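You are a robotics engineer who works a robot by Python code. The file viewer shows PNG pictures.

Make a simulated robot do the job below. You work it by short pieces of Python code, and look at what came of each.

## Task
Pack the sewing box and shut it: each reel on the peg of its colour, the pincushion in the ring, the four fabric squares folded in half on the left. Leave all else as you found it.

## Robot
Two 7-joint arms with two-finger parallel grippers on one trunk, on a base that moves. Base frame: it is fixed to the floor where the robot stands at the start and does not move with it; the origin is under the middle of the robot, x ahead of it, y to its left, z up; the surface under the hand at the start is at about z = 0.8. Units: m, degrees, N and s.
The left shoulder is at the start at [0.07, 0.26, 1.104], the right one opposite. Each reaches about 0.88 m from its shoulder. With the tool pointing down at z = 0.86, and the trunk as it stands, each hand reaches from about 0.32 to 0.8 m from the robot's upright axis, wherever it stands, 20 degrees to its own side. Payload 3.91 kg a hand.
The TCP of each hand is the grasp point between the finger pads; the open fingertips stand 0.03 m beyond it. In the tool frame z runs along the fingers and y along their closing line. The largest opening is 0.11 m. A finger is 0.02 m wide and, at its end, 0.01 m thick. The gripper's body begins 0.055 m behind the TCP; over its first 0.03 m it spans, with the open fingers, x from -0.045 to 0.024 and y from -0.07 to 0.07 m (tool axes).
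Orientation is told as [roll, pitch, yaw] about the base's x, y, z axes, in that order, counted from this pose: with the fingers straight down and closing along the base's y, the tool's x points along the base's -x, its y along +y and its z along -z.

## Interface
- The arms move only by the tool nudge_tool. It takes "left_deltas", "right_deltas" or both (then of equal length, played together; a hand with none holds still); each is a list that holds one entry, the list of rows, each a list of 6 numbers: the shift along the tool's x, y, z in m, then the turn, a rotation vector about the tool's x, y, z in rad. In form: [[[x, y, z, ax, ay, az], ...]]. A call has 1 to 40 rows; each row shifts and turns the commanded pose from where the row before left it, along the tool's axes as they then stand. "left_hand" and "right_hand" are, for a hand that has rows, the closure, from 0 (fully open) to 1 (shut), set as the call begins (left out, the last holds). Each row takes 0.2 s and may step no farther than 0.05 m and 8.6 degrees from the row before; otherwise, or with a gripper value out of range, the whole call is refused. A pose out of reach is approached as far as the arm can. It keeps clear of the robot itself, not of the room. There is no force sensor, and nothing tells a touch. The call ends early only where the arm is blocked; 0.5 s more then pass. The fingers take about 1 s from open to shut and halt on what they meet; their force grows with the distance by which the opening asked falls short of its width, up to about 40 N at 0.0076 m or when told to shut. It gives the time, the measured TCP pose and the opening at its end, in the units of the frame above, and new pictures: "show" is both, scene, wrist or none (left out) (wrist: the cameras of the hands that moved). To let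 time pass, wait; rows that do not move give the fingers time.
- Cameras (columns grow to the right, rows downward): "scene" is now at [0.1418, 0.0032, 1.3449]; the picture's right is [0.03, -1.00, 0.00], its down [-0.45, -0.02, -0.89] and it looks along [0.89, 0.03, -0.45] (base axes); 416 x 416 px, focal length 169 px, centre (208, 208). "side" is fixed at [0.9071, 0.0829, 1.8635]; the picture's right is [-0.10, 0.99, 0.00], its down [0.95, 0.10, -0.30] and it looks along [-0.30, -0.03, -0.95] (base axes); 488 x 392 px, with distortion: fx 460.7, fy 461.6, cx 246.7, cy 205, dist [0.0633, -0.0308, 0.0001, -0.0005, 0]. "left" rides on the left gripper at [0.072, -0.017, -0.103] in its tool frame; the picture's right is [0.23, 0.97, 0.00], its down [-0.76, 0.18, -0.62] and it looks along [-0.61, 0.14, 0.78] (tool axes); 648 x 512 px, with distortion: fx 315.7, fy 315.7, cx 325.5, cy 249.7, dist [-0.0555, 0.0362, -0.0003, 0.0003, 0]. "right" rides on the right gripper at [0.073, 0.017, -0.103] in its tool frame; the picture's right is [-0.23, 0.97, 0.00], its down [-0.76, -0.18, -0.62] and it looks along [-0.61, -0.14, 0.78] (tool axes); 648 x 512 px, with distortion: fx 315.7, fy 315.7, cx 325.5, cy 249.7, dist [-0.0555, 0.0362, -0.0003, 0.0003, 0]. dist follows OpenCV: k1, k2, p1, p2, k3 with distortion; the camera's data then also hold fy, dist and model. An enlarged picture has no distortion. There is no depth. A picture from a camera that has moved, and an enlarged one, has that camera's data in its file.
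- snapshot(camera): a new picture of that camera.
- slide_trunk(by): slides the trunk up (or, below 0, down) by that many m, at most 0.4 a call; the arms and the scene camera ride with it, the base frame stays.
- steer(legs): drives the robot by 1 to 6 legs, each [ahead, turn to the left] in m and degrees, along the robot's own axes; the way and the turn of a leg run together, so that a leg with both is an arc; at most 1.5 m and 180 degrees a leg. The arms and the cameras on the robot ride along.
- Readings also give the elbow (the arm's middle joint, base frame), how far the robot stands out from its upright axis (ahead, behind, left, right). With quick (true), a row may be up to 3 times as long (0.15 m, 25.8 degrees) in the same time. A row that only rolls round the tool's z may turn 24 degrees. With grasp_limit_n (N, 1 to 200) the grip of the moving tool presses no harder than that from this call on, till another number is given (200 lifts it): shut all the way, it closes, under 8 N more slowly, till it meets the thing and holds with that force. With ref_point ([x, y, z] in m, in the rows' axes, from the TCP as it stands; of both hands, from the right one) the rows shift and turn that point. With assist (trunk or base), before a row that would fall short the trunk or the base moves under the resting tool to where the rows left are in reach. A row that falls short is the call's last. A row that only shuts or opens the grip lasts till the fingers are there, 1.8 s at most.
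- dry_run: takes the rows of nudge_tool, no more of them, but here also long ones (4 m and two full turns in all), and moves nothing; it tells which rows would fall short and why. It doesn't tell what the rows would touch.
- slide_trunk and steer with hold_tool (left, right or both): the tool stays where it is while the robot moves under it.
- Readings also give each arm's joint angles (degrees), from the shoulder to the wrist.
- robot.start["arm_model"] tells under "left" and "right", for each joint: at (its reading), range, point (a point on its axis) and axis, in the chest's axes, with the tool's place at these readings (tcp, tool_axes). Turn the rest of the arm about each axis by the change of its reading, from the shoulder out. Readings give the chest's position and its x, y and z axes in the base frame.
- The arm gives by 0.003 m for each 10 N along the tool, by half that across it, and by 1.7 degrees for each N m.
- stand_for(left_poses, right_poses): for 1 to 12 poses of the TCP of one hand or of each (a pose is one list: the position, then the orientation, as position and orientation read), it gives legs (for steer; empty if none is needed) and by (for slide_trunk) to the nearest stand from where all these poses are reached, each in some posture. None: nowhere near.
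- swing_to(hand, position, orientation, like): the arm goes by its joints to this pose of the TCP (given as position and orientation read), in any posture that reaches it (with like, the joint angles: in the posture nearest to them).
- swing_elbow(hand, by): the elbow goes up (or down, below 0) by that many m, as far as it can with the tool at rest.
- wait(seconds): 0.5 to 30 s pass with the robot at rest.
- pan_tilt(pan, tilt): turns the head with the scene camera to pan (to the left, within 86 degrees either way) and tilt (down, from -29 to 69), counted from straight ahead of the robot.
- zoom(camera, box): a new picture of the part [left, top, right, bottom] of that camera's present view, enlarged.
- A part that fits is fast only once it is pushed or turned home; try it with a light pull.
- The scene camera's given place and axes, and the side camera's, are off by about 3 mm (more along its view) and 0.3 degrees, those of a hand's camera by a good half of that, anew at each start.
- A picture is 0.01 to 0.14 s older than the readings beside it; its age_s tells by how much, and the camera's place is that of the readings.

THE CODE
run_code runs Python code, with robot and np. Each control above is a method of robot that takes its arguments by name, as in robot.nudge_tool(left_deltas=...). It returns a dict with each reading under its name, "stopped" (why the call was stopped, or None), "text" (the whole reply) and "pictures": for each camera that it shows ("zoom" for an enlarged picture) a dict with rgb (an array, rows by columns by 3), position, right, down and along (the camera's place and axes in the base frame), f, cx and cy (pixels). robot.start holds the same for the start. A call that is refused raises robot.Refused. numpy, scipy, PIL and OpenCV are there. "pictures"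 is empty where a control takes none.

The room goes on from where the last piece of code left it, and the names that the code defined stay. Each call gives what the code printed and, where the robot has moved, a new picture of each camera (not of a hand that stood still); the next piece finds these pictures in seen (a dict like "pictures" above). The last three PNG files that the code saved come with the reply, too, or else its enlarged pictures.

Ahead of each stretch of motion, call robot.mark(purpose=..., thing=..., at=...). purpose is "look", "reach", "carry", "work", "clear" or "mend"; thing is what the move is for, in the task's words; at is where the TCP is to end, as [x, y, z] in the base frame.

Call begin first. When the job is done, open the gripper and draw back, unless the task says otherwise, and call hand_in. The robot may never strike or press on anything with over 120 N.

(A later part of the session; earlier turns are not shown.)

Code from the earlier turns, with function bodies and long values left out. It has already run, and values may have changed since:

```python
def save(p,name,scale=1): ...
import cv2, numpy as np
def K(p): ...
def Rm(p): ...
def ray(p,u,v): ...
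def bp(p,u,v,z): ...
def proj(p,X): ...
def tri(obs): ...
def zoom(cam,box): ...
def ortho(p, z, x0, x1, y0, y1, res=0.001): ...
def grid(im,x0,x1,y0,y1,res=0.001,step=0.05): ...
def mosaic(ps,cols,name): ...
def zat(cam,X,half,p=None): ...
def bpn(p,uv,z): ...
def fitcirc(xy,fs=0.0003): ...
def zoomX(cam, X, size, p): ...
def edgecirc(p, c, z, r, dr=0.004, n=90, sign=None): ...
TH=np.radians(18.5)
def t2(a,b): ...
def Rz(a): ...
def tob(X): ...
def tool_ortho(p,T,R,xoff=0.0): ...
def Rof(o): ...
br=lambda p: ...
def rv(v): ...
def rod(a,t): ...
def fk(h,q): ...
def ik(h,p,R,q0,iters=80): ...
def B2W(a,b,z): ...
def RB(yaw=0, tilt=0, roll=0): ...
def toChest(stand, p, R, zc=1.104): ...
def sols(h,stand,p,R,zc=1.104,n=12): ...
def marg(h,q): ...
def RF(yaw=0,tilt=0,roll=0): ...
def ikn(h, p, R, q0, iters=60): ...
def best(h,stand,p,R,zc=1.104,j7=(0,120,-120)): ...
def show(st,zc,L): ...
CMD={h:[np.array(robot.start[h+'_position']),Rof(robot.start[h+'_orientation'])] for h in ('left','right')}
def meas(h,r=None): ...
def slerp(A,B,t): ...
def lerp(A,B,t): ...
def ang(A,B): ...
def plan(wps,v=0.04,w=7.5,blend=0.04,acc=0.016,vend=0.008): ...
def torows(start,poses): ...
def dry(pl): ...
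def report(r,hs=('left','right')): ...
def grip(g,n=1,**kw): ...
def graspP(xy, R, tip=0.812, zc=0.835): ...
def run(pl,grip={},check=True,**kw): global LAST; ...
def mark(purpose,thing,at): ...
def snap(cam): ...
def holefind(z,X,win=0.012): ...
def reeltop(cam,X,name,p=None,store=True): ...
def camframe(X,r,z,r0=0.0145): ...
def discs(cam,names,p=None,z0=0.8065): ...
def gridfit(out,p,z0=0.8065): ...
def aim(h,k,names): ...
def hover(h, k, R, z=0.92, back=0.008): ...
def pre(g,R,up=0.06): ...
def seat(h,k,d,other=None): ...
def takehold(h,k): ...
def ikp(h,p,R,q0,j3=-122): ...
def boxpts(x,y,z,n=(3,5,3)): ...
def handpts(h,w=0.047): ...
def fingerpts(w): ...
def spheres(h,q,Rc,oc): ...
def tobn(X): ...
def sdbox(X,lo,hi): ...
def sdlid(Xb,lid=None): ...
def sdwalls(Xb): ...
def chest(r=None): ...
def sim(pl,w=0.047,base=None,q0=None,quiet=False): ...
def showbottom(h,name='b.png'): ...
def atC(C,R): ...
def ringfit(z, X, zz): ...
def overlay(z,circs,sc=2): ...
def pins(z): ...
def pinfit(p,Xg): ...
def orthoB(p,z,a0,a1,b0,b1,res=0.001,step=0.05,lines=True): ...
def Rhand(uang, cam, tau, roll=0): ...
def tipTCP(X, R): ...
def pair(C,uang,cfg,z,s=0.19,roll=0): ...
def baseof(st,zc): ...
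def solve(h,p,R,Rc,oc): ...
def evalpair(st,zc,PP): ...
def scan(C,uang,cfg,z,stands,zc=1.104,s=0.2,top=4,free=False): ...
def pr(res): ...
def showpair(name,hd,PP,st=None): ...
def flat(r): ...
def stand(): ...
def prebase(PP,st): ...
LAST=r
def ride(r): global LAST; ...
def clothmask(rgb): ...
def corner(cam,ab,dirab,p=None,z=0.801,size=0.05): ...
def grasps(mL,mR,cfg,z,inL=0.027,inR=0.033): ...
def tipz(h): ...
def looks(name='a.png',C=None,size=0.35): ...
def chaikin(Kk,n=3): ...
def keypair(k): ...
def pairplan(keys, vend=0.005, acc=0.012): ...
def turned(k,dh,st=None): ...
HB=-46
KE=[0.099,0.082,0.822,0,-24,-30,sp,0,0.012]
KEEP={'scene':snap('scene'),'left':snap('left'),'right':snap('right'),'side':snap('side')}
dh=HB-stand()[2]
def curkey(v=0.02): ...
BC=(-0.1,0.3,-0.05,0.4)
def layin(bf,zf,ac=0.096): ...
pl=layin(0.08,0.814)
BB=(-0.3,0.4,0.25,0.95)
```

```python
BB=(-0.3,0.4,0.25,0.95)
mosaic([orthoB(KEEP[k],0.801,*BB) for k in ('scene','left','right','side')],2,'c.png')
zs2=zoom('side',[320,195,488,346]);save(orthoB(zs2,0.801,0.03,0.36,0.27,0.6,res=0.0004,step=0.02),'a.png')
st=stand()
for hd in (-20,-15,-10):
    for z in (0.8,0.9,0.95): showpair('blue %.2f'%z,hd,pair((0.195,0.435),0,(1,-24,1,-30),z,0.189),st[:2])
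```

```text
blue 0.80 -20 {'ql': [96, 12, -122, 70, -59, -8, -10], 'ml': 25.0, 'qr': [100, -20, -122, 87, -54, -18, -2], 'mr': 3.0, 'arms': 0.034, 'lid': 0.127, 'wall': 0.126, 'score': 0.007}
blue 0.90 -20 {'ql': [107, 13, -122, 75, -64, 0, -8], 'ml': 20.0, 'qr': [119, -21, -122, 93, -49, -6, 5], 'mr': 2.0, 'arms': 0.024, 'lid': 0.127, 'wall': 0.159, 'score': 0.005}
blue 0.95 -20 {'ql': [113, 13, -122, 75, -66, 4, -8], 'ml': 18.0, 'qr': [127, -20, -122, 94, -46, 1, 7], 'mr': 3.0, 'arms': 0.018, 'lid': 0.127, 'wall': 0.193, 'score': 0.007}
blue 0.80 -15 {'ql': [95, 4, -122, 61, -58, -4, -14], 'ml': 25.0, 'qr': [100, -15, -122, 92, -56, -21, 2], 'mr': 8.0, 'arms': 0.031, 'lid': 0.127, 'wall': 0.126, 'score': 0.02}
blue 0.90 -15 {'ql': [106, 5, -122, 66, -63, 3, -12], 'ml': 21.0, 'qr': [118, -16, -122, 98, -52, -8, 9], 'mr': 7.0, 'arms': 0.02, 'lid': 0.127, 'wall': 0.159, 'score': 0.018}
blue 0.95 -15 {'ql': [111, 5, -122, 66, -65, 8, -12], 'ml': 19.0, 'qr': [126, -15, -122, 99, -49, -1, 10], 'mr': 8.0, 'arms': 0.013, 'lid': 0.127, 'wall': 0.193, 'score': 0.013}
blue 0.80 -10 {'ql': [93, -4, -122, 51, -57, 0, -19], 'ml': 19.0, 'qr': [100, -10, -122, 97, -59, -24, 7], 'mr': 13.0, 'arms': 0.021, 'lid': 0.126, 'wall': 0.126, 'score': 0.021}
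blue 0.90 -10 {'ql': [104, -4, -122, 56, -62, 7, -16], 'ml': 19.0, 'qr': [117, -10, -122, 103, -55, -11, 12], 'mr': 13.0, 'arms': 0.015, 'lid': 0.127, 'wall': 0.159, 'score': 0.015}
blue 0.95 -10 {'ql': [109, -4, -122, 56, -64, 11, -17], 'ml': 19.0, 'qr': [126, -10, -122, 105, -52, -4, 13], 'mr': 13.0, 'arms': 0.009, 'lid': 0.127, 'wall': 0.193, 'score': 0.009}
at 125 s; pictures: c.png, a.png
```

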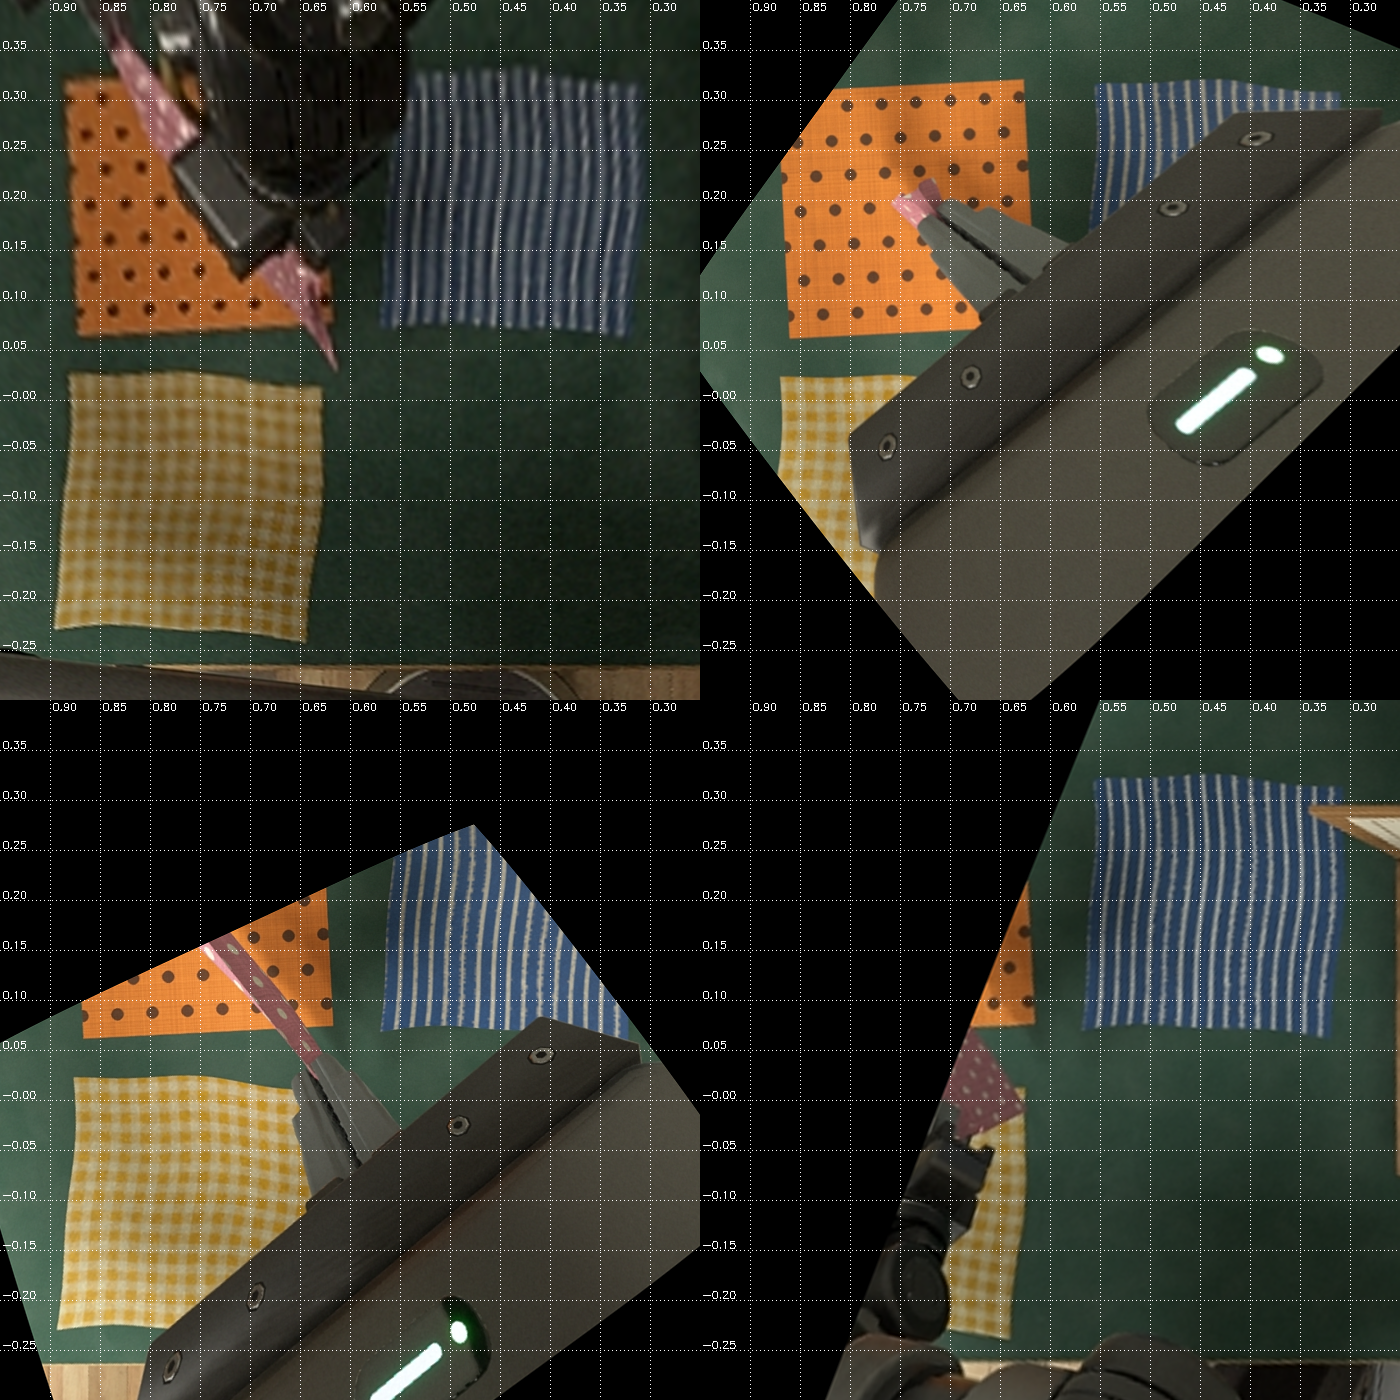

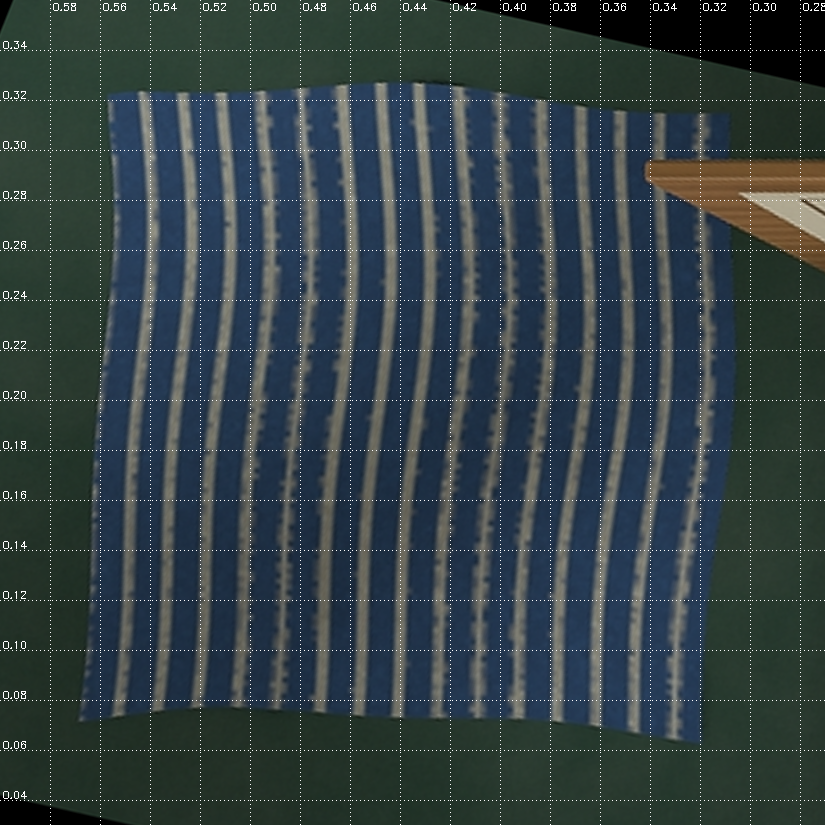

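```python
def sweep(k,dh):
    st=stand();out=[]
    for f in np.linspace(0,1,9):
        o=evalpair((*st[:2],st[2]+f*dh),1.15,keypair(turned(k,f*dh)));out.append(o['lid'] if o else None)
    print('sweep lid',[float(x) for x in out]);return min(out)
def leave(target,hd,width=0.036):
    dh=hd-stand()[2];k=curkey(0.02);kr=turned(target,-dh)
    up=list(k);up[1]-=0.004;up[2]=0.915;up[0]-=0.008;up[8]=0.03
    up0=list(k);up0[1]-=0.004;up0[2]+=0.03;up0[8]=0.02
    pl=pairplan([k,up0,up,kr]);s2,q2=sim(pl,w=0.03);m=sweep(kr,dh);print(np.array(kr))
    assert s2['left lid'][0]>0.015 and m>0.025 and s2['right finger-wall'][0]>0.002
    return pl,dh
pl,dh=leave([0.135,0.435,0.915,-2,-24,-30,0.193,0,0.035],-16);dry(pl)
run(pl)
mosaic([zoomX('side',B2W(0.095,0.14,0.81),0.33,snap('side')),zoomX('scene',B2W(0.095,0.14,0.81),0.33,snap('scene'))],2,'a.png')
mark('reach','blue fabric square',B2W(0.09,0.44,0.83))
ride(robot.steer(legs=[[0,float(dh)]]))
BL=(0.03,0.36,0.27,0.6)
mosaic([orthoB(snap('left'),0.801,*BL,res=0.0005,step=0.02),orthoB(snap('right'),0.801,*BL,res=0.0005,step=0.02)],2,'b.png')
zz=zoomX('side',B2W(0.095,0.14,0.81),0.33,snap('side'));save(orthoB(zz,0.81,-0.07,0.26,0.02,0.26,res=0.0004,step=0.02),'c.png')
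```

```text
11 rows {'left lid': (0.027, 0), 'left body-wall': (0.064, 0), 'left finger-wall': (0.004, 0), 'left body z': (0.89, 0), 'left margin': (8.047, 3), 'right lid': (0.23, 0), 'right body-wall': (0.035, 0), 'right finger-wall': (0.004, 0), 'right body z': (0.883, 0), 'right margin': (3.108, 10), 'arms': (0.014, 3)} {'left': array([ 111.,    8., -122.,   85.,  -63.,   -1.,    0.]), 'right': array([ 127.,  -20., -122.,  110.,  -49.,   -9.,   24.])}
sweep lid [0.107, 0.083, 0.061, 0.043, 0.037, 0.048, 0.079, 0.098, 0.133]
[  0.0272   0.1462   0.915  -32.9051 -24.     -30.       0.193    0.       0.035 ]
dry {'left': 11, 'right': 11} every row is in reach
left box [0.0963 0.0993 0.945 ] err mm [-1.2 -1.6 -1.5] deg 0.43 w 0.0216 q [110.1, 8.6, -119.9, 84.7, -65.1, -2.0, -0.5] elb [0.06 0.37 1.27]
right box [-0.068   0.2064  0.9458] err mm [-1.4 -0.9 -0.2] deg 0.56 w 0.0216 q [115.2, -14.7, -109.8, 108.9, -67.9, -13.2, 19.5] elb [-0.27  0.1   1.3 ]
t 127.3 base [0.0803, 0.2726, -28.3] chest z 1.1535 stopped None
left box [0.2179 0.4227 0.9452] err mm [-0.2 -2.3 -1.3] deg 0.32 w 0.0216 q [110.1, 8.6, -119.8, 84.6, -65.2, -1.9, -0.6] elb [0.05 0.64 1.27]
right box [0.022  0.4331 0.9454] err mm [-0.9 -1.3 -0.6] deg 0.54 w 0.0216 q [115.2, -14.7, -109.8, 108.9, -67.8, -13.2, 19.4] elb [-0.1   0.24  1.3 ]
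t 129.6 base [0.08, 0.2729, 1.6] chest z 1.1535 stopped None
stand (np.float64(-0.44102840840247315), np.float64(0.4864798690408282), np.float64(-16.683424128988822))
at 130 s; pictures: scene, right, left, side, a.png, b.png, c.png
```

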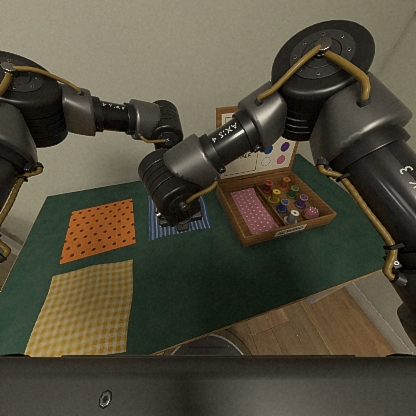

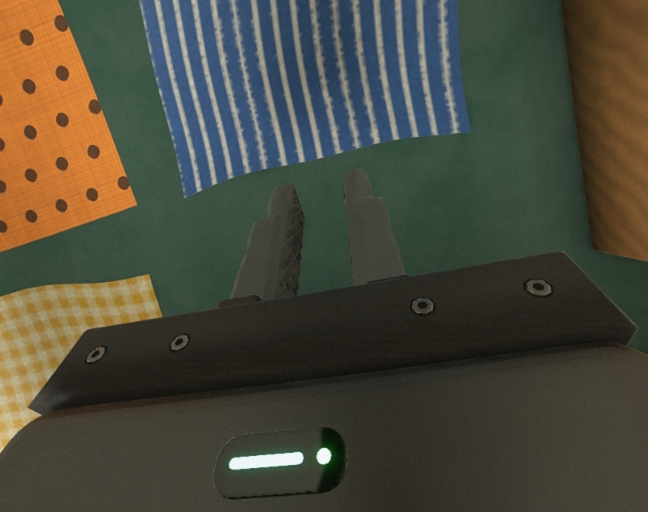

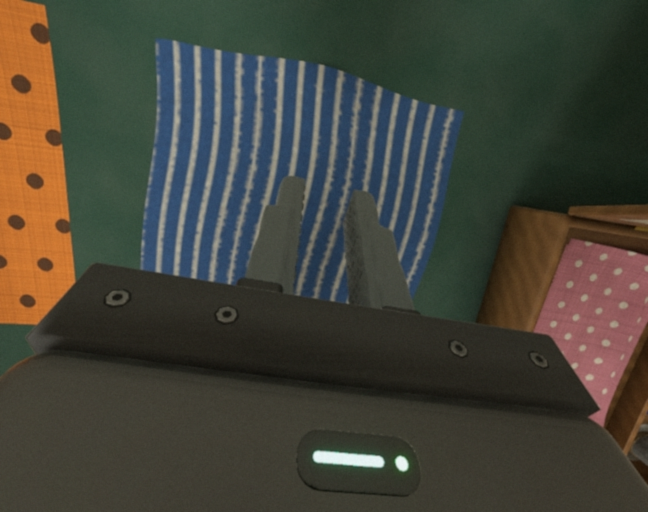

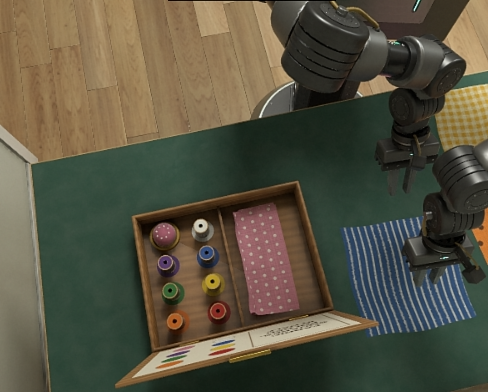

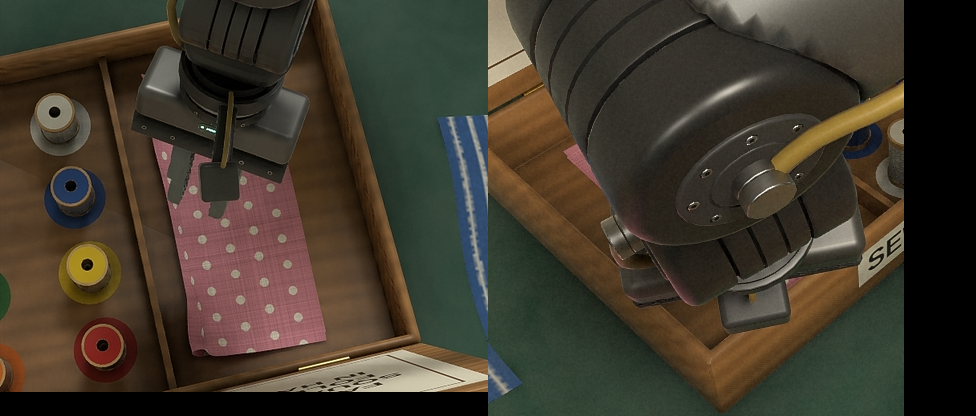

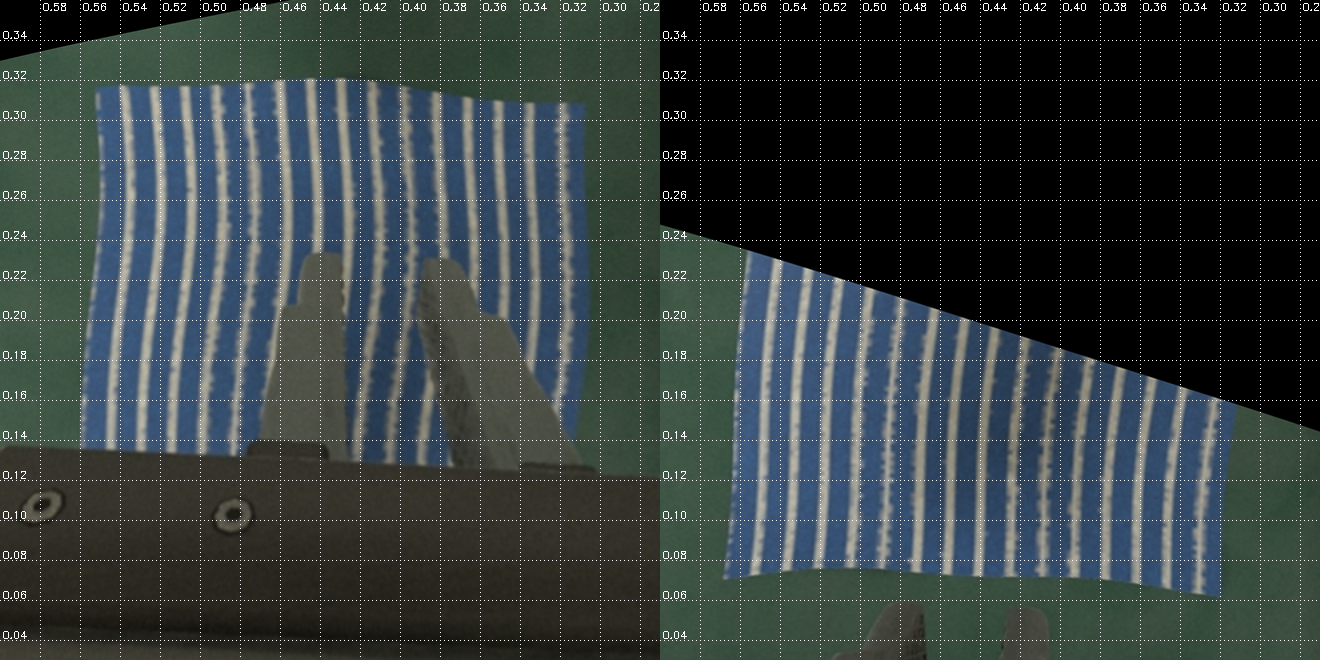

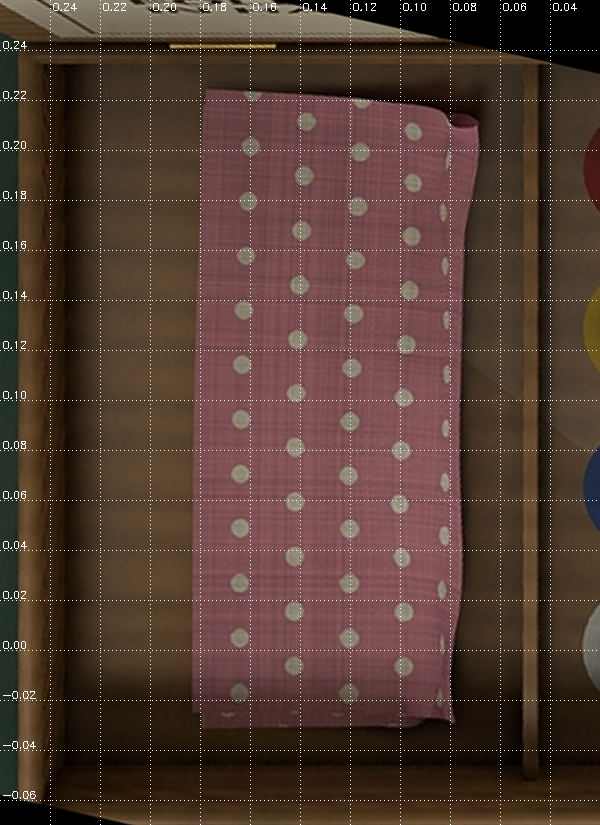

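```python
pc=snap('scene');ps=snap('side');pL=snap('left')
za=zoomX('scene',B2W(0.2,0.09,0.82),0.12,pc);zb=zoomX('scene',B2W(0.0,0.09,0.82),0.12,pc);zc_=zoomX('side',B2W(0.2,0.09,0.82),0.12,ps);zd=zoomX('scene',B2W(0.095,0.12,0.82),0.3,pc)
br=lambda p,s=1.6:cv2.resize(np.clip(p['rgb']*1.5,0,255).astype(np.uint8),None,fx=s,fy=s,interpolation=cv2.INTER_CUBIC)
mosaic([br(za),br(zb),br(zc_),br(zd)],2,'a.png')
```

```text
at 130 s; pictures: a.png
```

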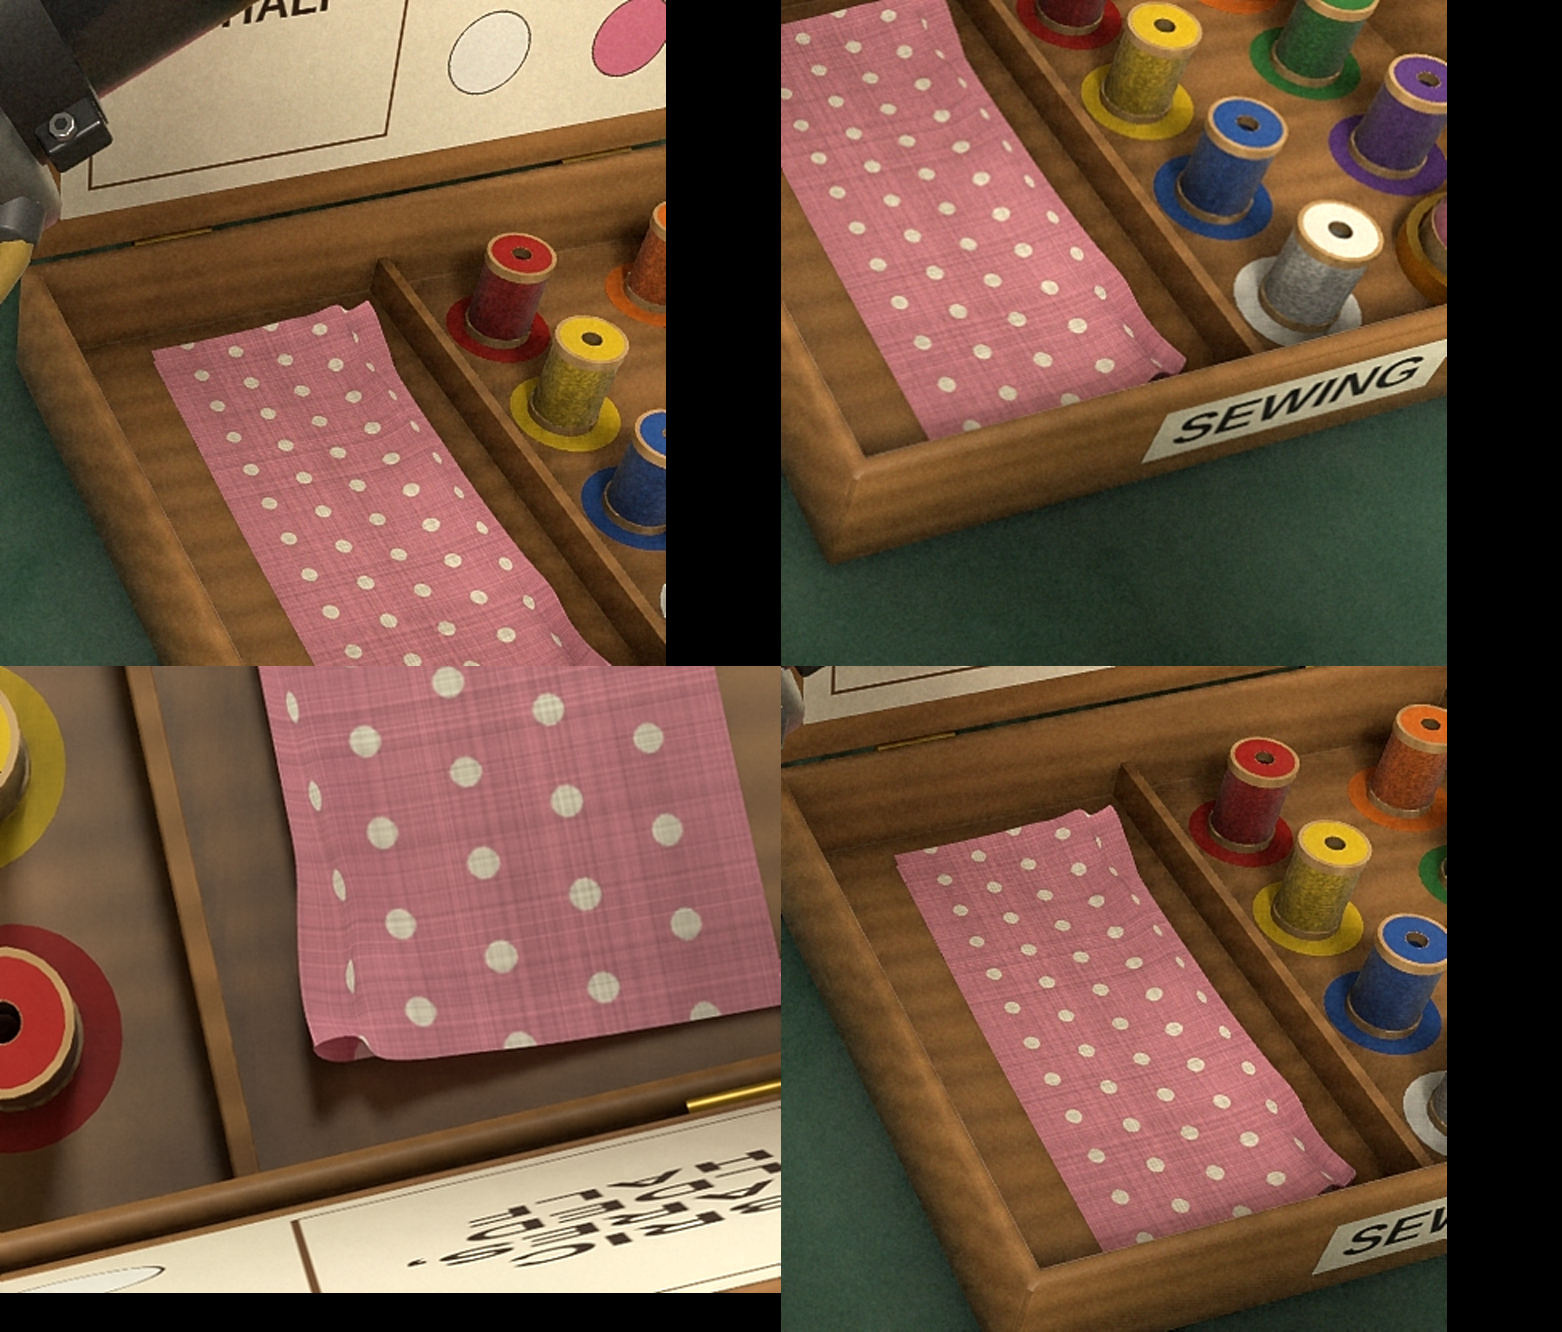

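```python
CMD['left'][0]=CMD['left'][0]+[-0.0008,-0.0018,-0.0010];CMD['right'][0]=CMD['right'][0]+[-0.0012,-0.0011,-0.0005]
def pinch(mL,mR,tl,tr,name,w=0.034,z=0.7992):
    G,Cc,ua,s=grasps(mL,mR,(1,tl,1,tr),z)
    k=curkey(0.035)
    keys=[k,[*Cc,0.85,ua,tl,tr,s,0,0.025],[*Cc,0.815,ua,tl,tr,s,0,0.009],[*Cc,z,ua,tl,tr,s,0,0.006]]
    pl=pairplan(keys,vend=0.003);s2,q2=sim(pl,w=w)
    assert min(s2['left lid'][0],s2['right lid'][0])>0.02 and s2['right body-wall'][0]>0.015
    mark('reach',name,G['right'][0])
    run(pl,{'left':w,'right':w});print('tips',tipz('left'),tipz('right'),'spacing',s)
    mark('work',name,G['right'][0])
    grip({'left':0,'right':0});print('tips',tipz('left'),tipz('right'))
    return keys[-1]
K0=pinch((0.3205,0.430),(0.072,0.443),-24,-30,'blue fabric square')
looks()
```

```text
9 rows {'left lid': (0.121, 1), 'left body-wall': (0.126, 8), 'left finger-wall': (0.158, 8), 'left body z': (0.863, 8), 'left margin': (21.25, 0), 'right lid': (0.202, 8), 'right body-wall': (0.136, 8), 'right finger-wall': (0.166, 5), 'right body z': (0.855, 8), 'right margin': (3.31, 0), 'arms': (0.027, 0)} {'left': array([  95.,    7., -122.,   63.,  -56.,   -5.,  -16.]), 'right': array([ 100.,  -19., -122.,   87.,  -57.,  -19.,    3.])}
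left box [0.2814 0.4309 0.8317] err mm [ 0.4 -1.1  1. ] deg 0.48 w 0.0338 q [94.9, 6.6, -122.9, 63.1, -55.9, -4.7, -16.4] elb [0.07 0.62 1.17]
right box [0.0897 0.4399 0.8322] err mm [ 0.4 -2.2  2. ] deg 0.54 w 0.0336 q [95.5, -16.6, -116.0, 86.1, -62.9, -23.0, -0.8] elb [-0.07  0.24  1.18]
t 131.8 base [0.0801, 0.2729, 1.6] chest z 1.154 stopped None
tips 0.8002320454663461 0.8012317731153539 spacing 0.18883980790862218
left box [0.281  0.4306 0.8317] err mm [ 0.1 -1.5  1. ] deg 0.50 w 0.0016 q [94.9, 6.7, -122.8, 63.4, -55.9, -5.0, -16.2] elb [0.07 0.62 1.17]
right box [0.0893 0.4396 0.8321] err mm [ 0.1 -2.6  1.9] deg 0.40 w 0.0016 q [95.5, -16.5, -115.8, 86.2, -63.1, -22.9, -0.4] elb [-0.07  0.24  1.17]
t 133.1 base [0.0801, 0.2729, 1.6] chest z 1.1538 stopped None
tips 0.8002373328848525 0.8011198710193128
at 133 s; pictures: scene, right, left, side, a.png
```

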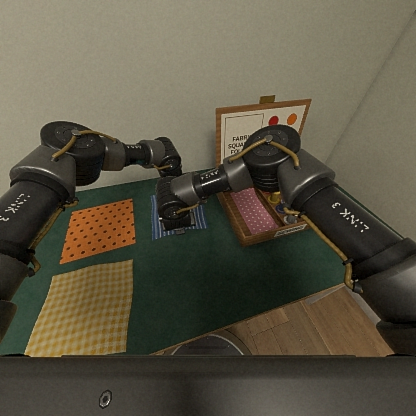

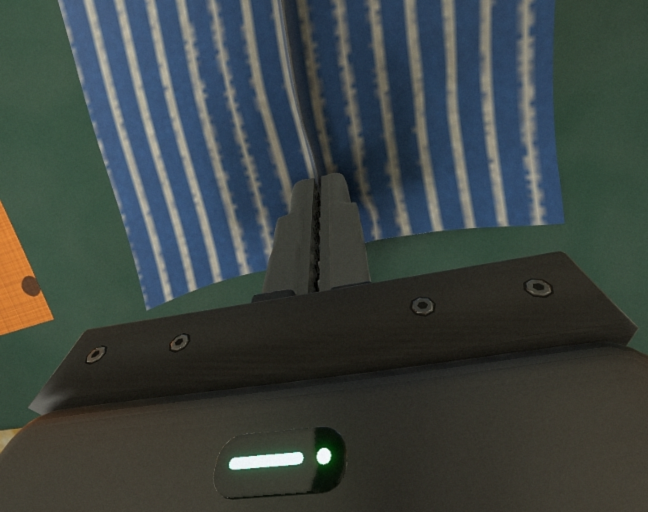

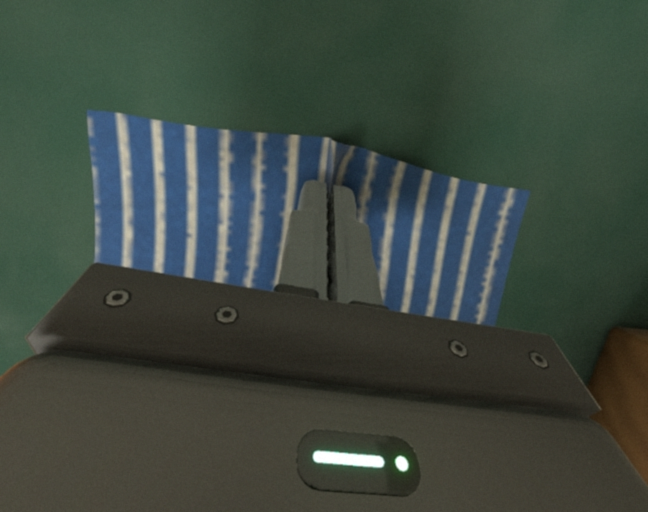

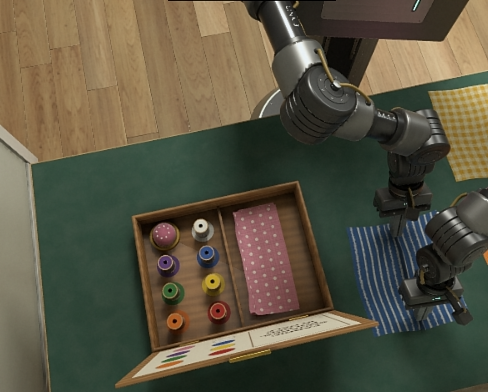

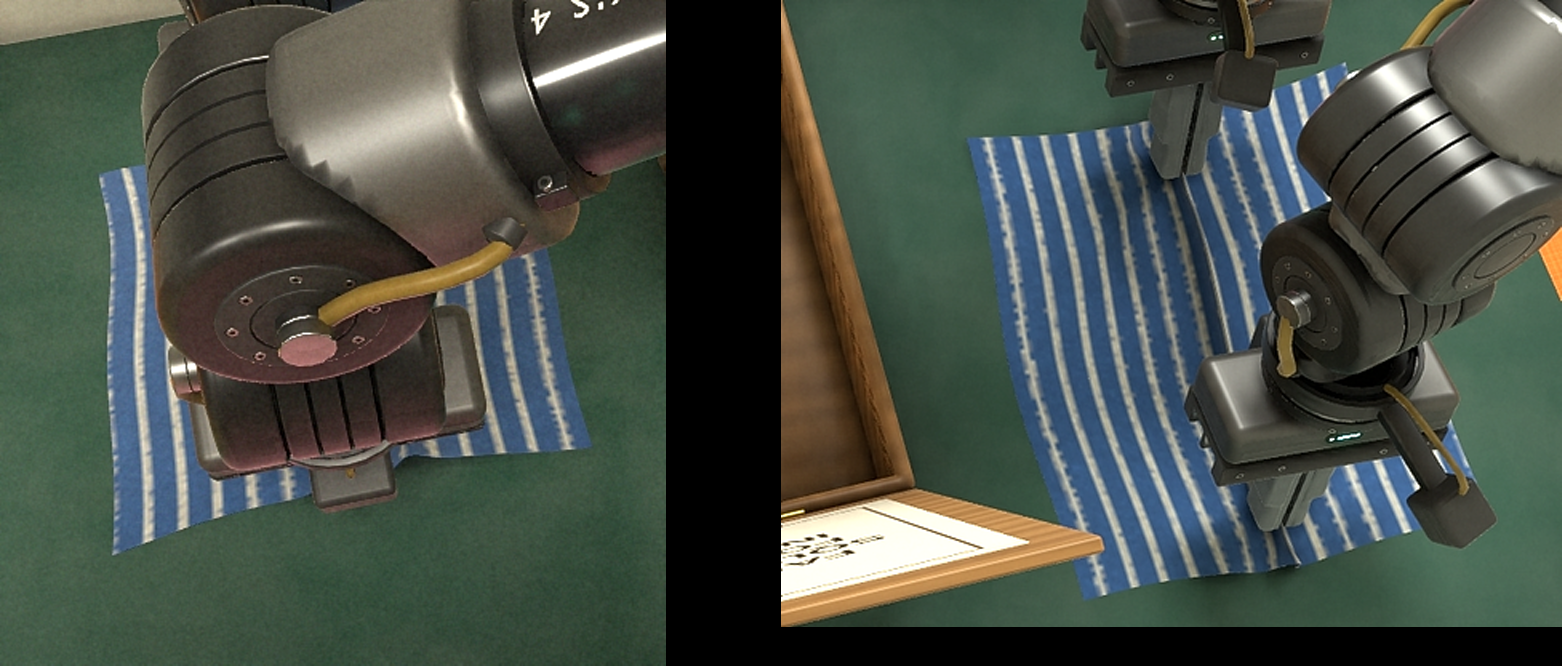

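```python
def lift(K0,name):
    s=K0[6];KA=[0.097,0.285,0.95,0,-24,-30,s,0,0.03];dh=HB-stand()[2];kc=turned(KA,-dh)
    k=list(K0);k[8]=0.015
    k1=list(K0);k1[2]=0.87;k1[8]=0.025
    k2=list(K0);k2[2]=0.955;k2[8]=0.035
    pl=pairplan([k,k1,k2,kc]);s2,q2=sim(pl,w=0.002);m=sweep(kc,dh);dry(pl)
    assert m>0.03 and min(s2['left lid'][0],s2['right lid'][0])>0.02
    return pl,dh,kc
pl,dh,kc=lift(K0,'blue fabric square')
mark('work','blue fabric square',keypair(kc)['right'][0])
run(pl)
assert min(LAST['left_gripper_width'],LAST['right_gripper_width'])>0.0007
looks('b.png',size=0.4)
mark('carry','blue fabric square',keypair(KE)['right'][0])
ride(robot.steer(legs=[[0,float(dh)]]))
print(np.array(curkey()))
looks(size=0.4)
```

```text
13 rows {'left lid': (0.124, 4), 'left body-wall': (0.128, 0), 'left finger-wall': (0.174, 0), 'left body z': (0.876, 0), 'left margin': (5.992, 12), 'right lid': (0.204, 0), 'right body-wall': (0.137, 0), 'right finger-wall': (0.182, 0), 'right body z': (0.869, 0), 'right margin': (2.34, 12), 'arms': (0.018, 5)} {'left': array([ 118.,   28., -122.,  104.,  -78.,   -2.,   27.]), 'right': array([ 131.,  -21., -122.,  103.,  -31.,   -2.,   -9.])}
sweep lid [0.296, 0.26, 0.223, 0.187, 0.149, 0.112, 0.084, 0.077, 0.057]
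dry {'left': 13, 'right': 13} every row is in reach
left box [0.1993 0.6135 0.9818] err mm [ 1.4 -0.7  0.3] deg 0.41 w 0.0016 q [119.5, 27.3, -124.4, 104.5, -76.2, -1.1, 27.7] elb [0.04 0.77 1.31]
right box [0.031  0.5203 0.9798] err mm [ 0.2 -0.4 -1.2] deg 0.47 w 0.0016 q [111.0, -13.6, -99.6, 100.5, -61.8, -10.6, -20.2] elb [-0.09  0.23  1.28]
t 136.7 base [0.0801, 0.2729, 1.6] chest z 1.1533 stopped None
left box [0.1792 0.2787 0.9814] err mm [ 1.8 -0.7 -0.1] deg 0.65 w 0.0016 q [119.4, 27.5, -124.3, 104.4, -76.1, -1.2, 27.1] elb [0.12 0.49 1.31]
right box [-0.0137  0.2808  0.9806] err mm [ 0.5 -0.9 -0.4] deg 0.46 w 0.0016 q [111.0, -13.5, -99.5, 100.4, -61.8, -10.5, -20.4] elb [-0.26  0.09  1.28]
t 139.7 base [0.0804, 0.2734, -27.6] chest z 1.1533 stopped None
stand (np.float64(-0.44093393506835343), np.float64(0.48613191101298536), np.float64(-46.52058493571457))
[  0.0955   0.2807   0.95    -0.5263 -24.     -30.       0.1888   0.       0.02  ]
at 140 s; pictures: scene, right, left, side, b.png, a.png
```

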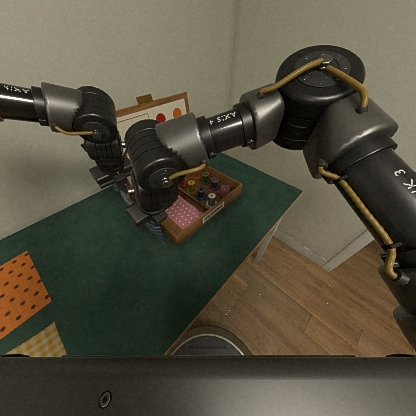

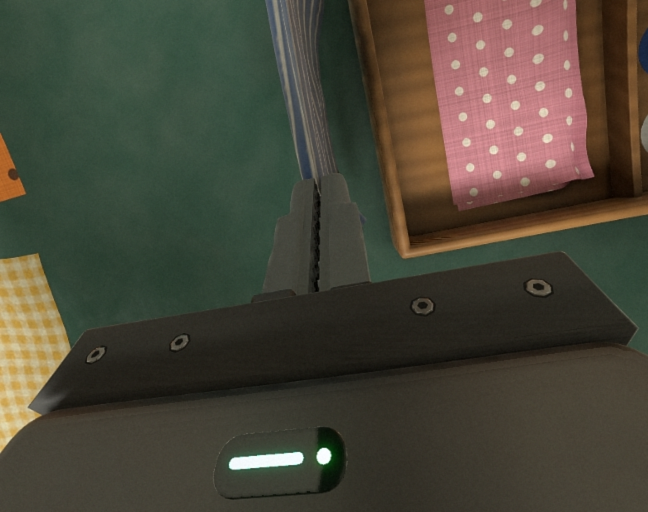

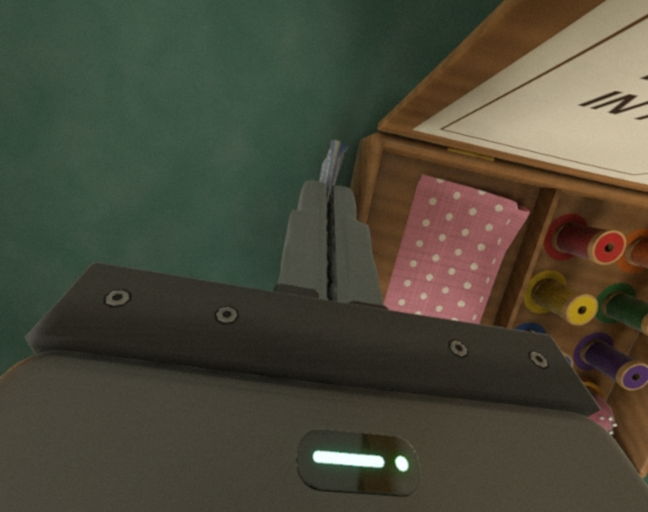

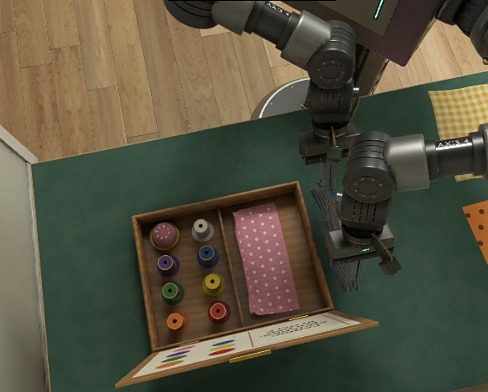

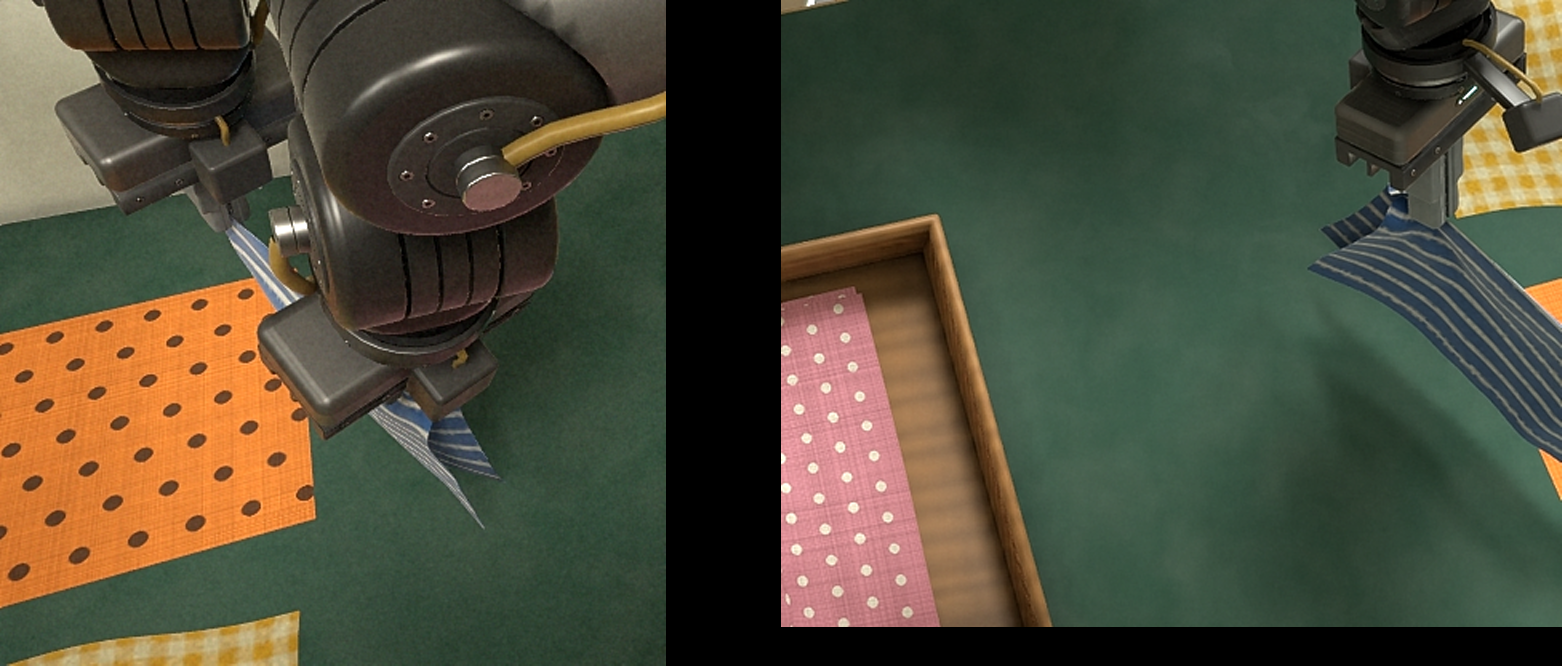

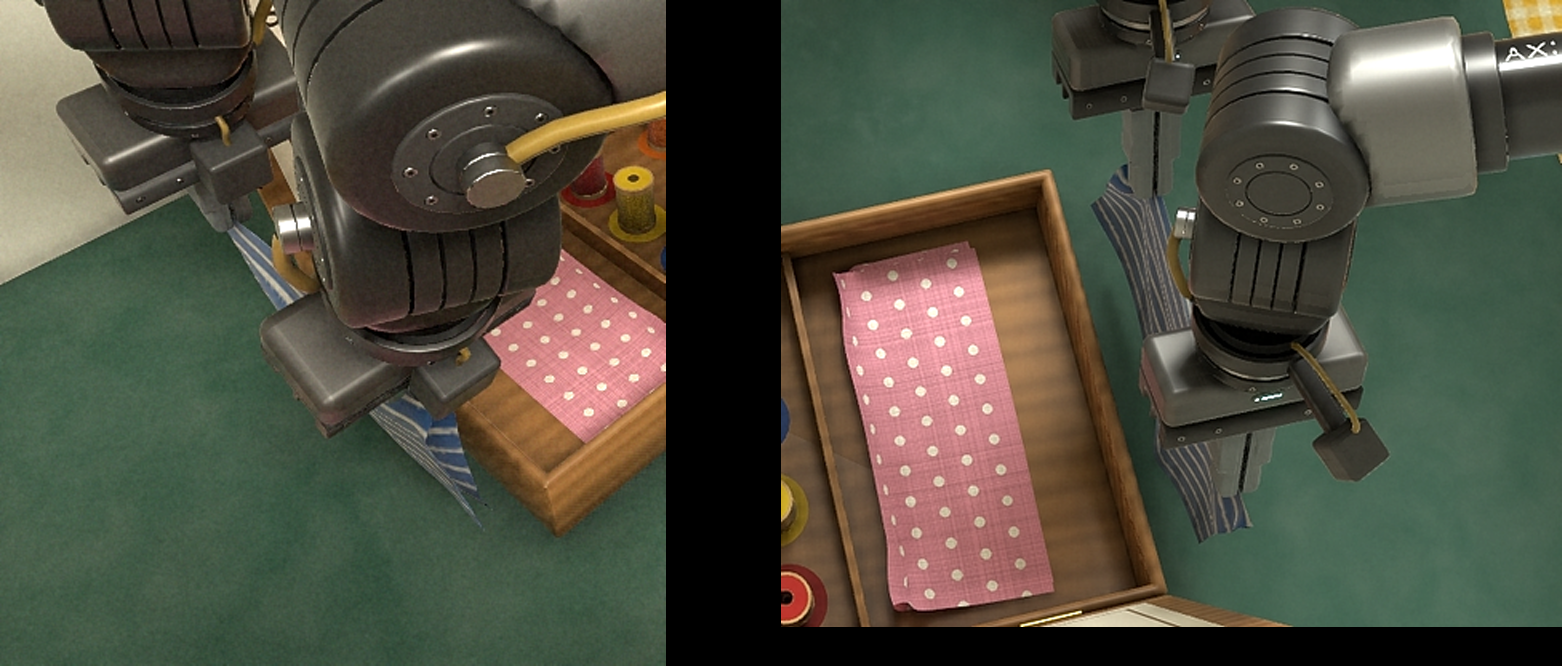

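```python
ps=snap('side');pc=snap('scene');pL=snap('left');pR=snap('right')
za=zoomX('side',B2W(-0.03,0.28,0.86),0.12,ps);zb=zoomX('scene',B2W(-0.03,0.28,0.86),0.12,pc);zc_=zoomX('side',B2W(0.22,0.28,0.86),0.12,ps);zd=zoomX('left',B2W(0.22,0.28,0.86),0.12,pL)
def axes(z,pts,s=1.6):
    im=br(z,s)
    for P_ in pts:
        u,v=proj(z,B2W(*P_))[0]*s;cv2.circle(im,(int(u),int(v)),3,(255,0,255),-1);cv2.putText(im,'%.2f'%P_[0],(int(u)+5,int(v)),0,0.45,(255,255,0),1)
    return im
n_=[(a,0.28,0.84) for a in (-0.05,-0.03,-0.01)];f_=[(a,0.28,0.84) for a in (0.2,0.22,0.24)]
mosaic([axes(za,n_),axes(zb,n_),axes(zc_,f_),axes(zd,f_,1.2)],2,'a.png')
```

```text
at 140 s; pictures: a.png
```

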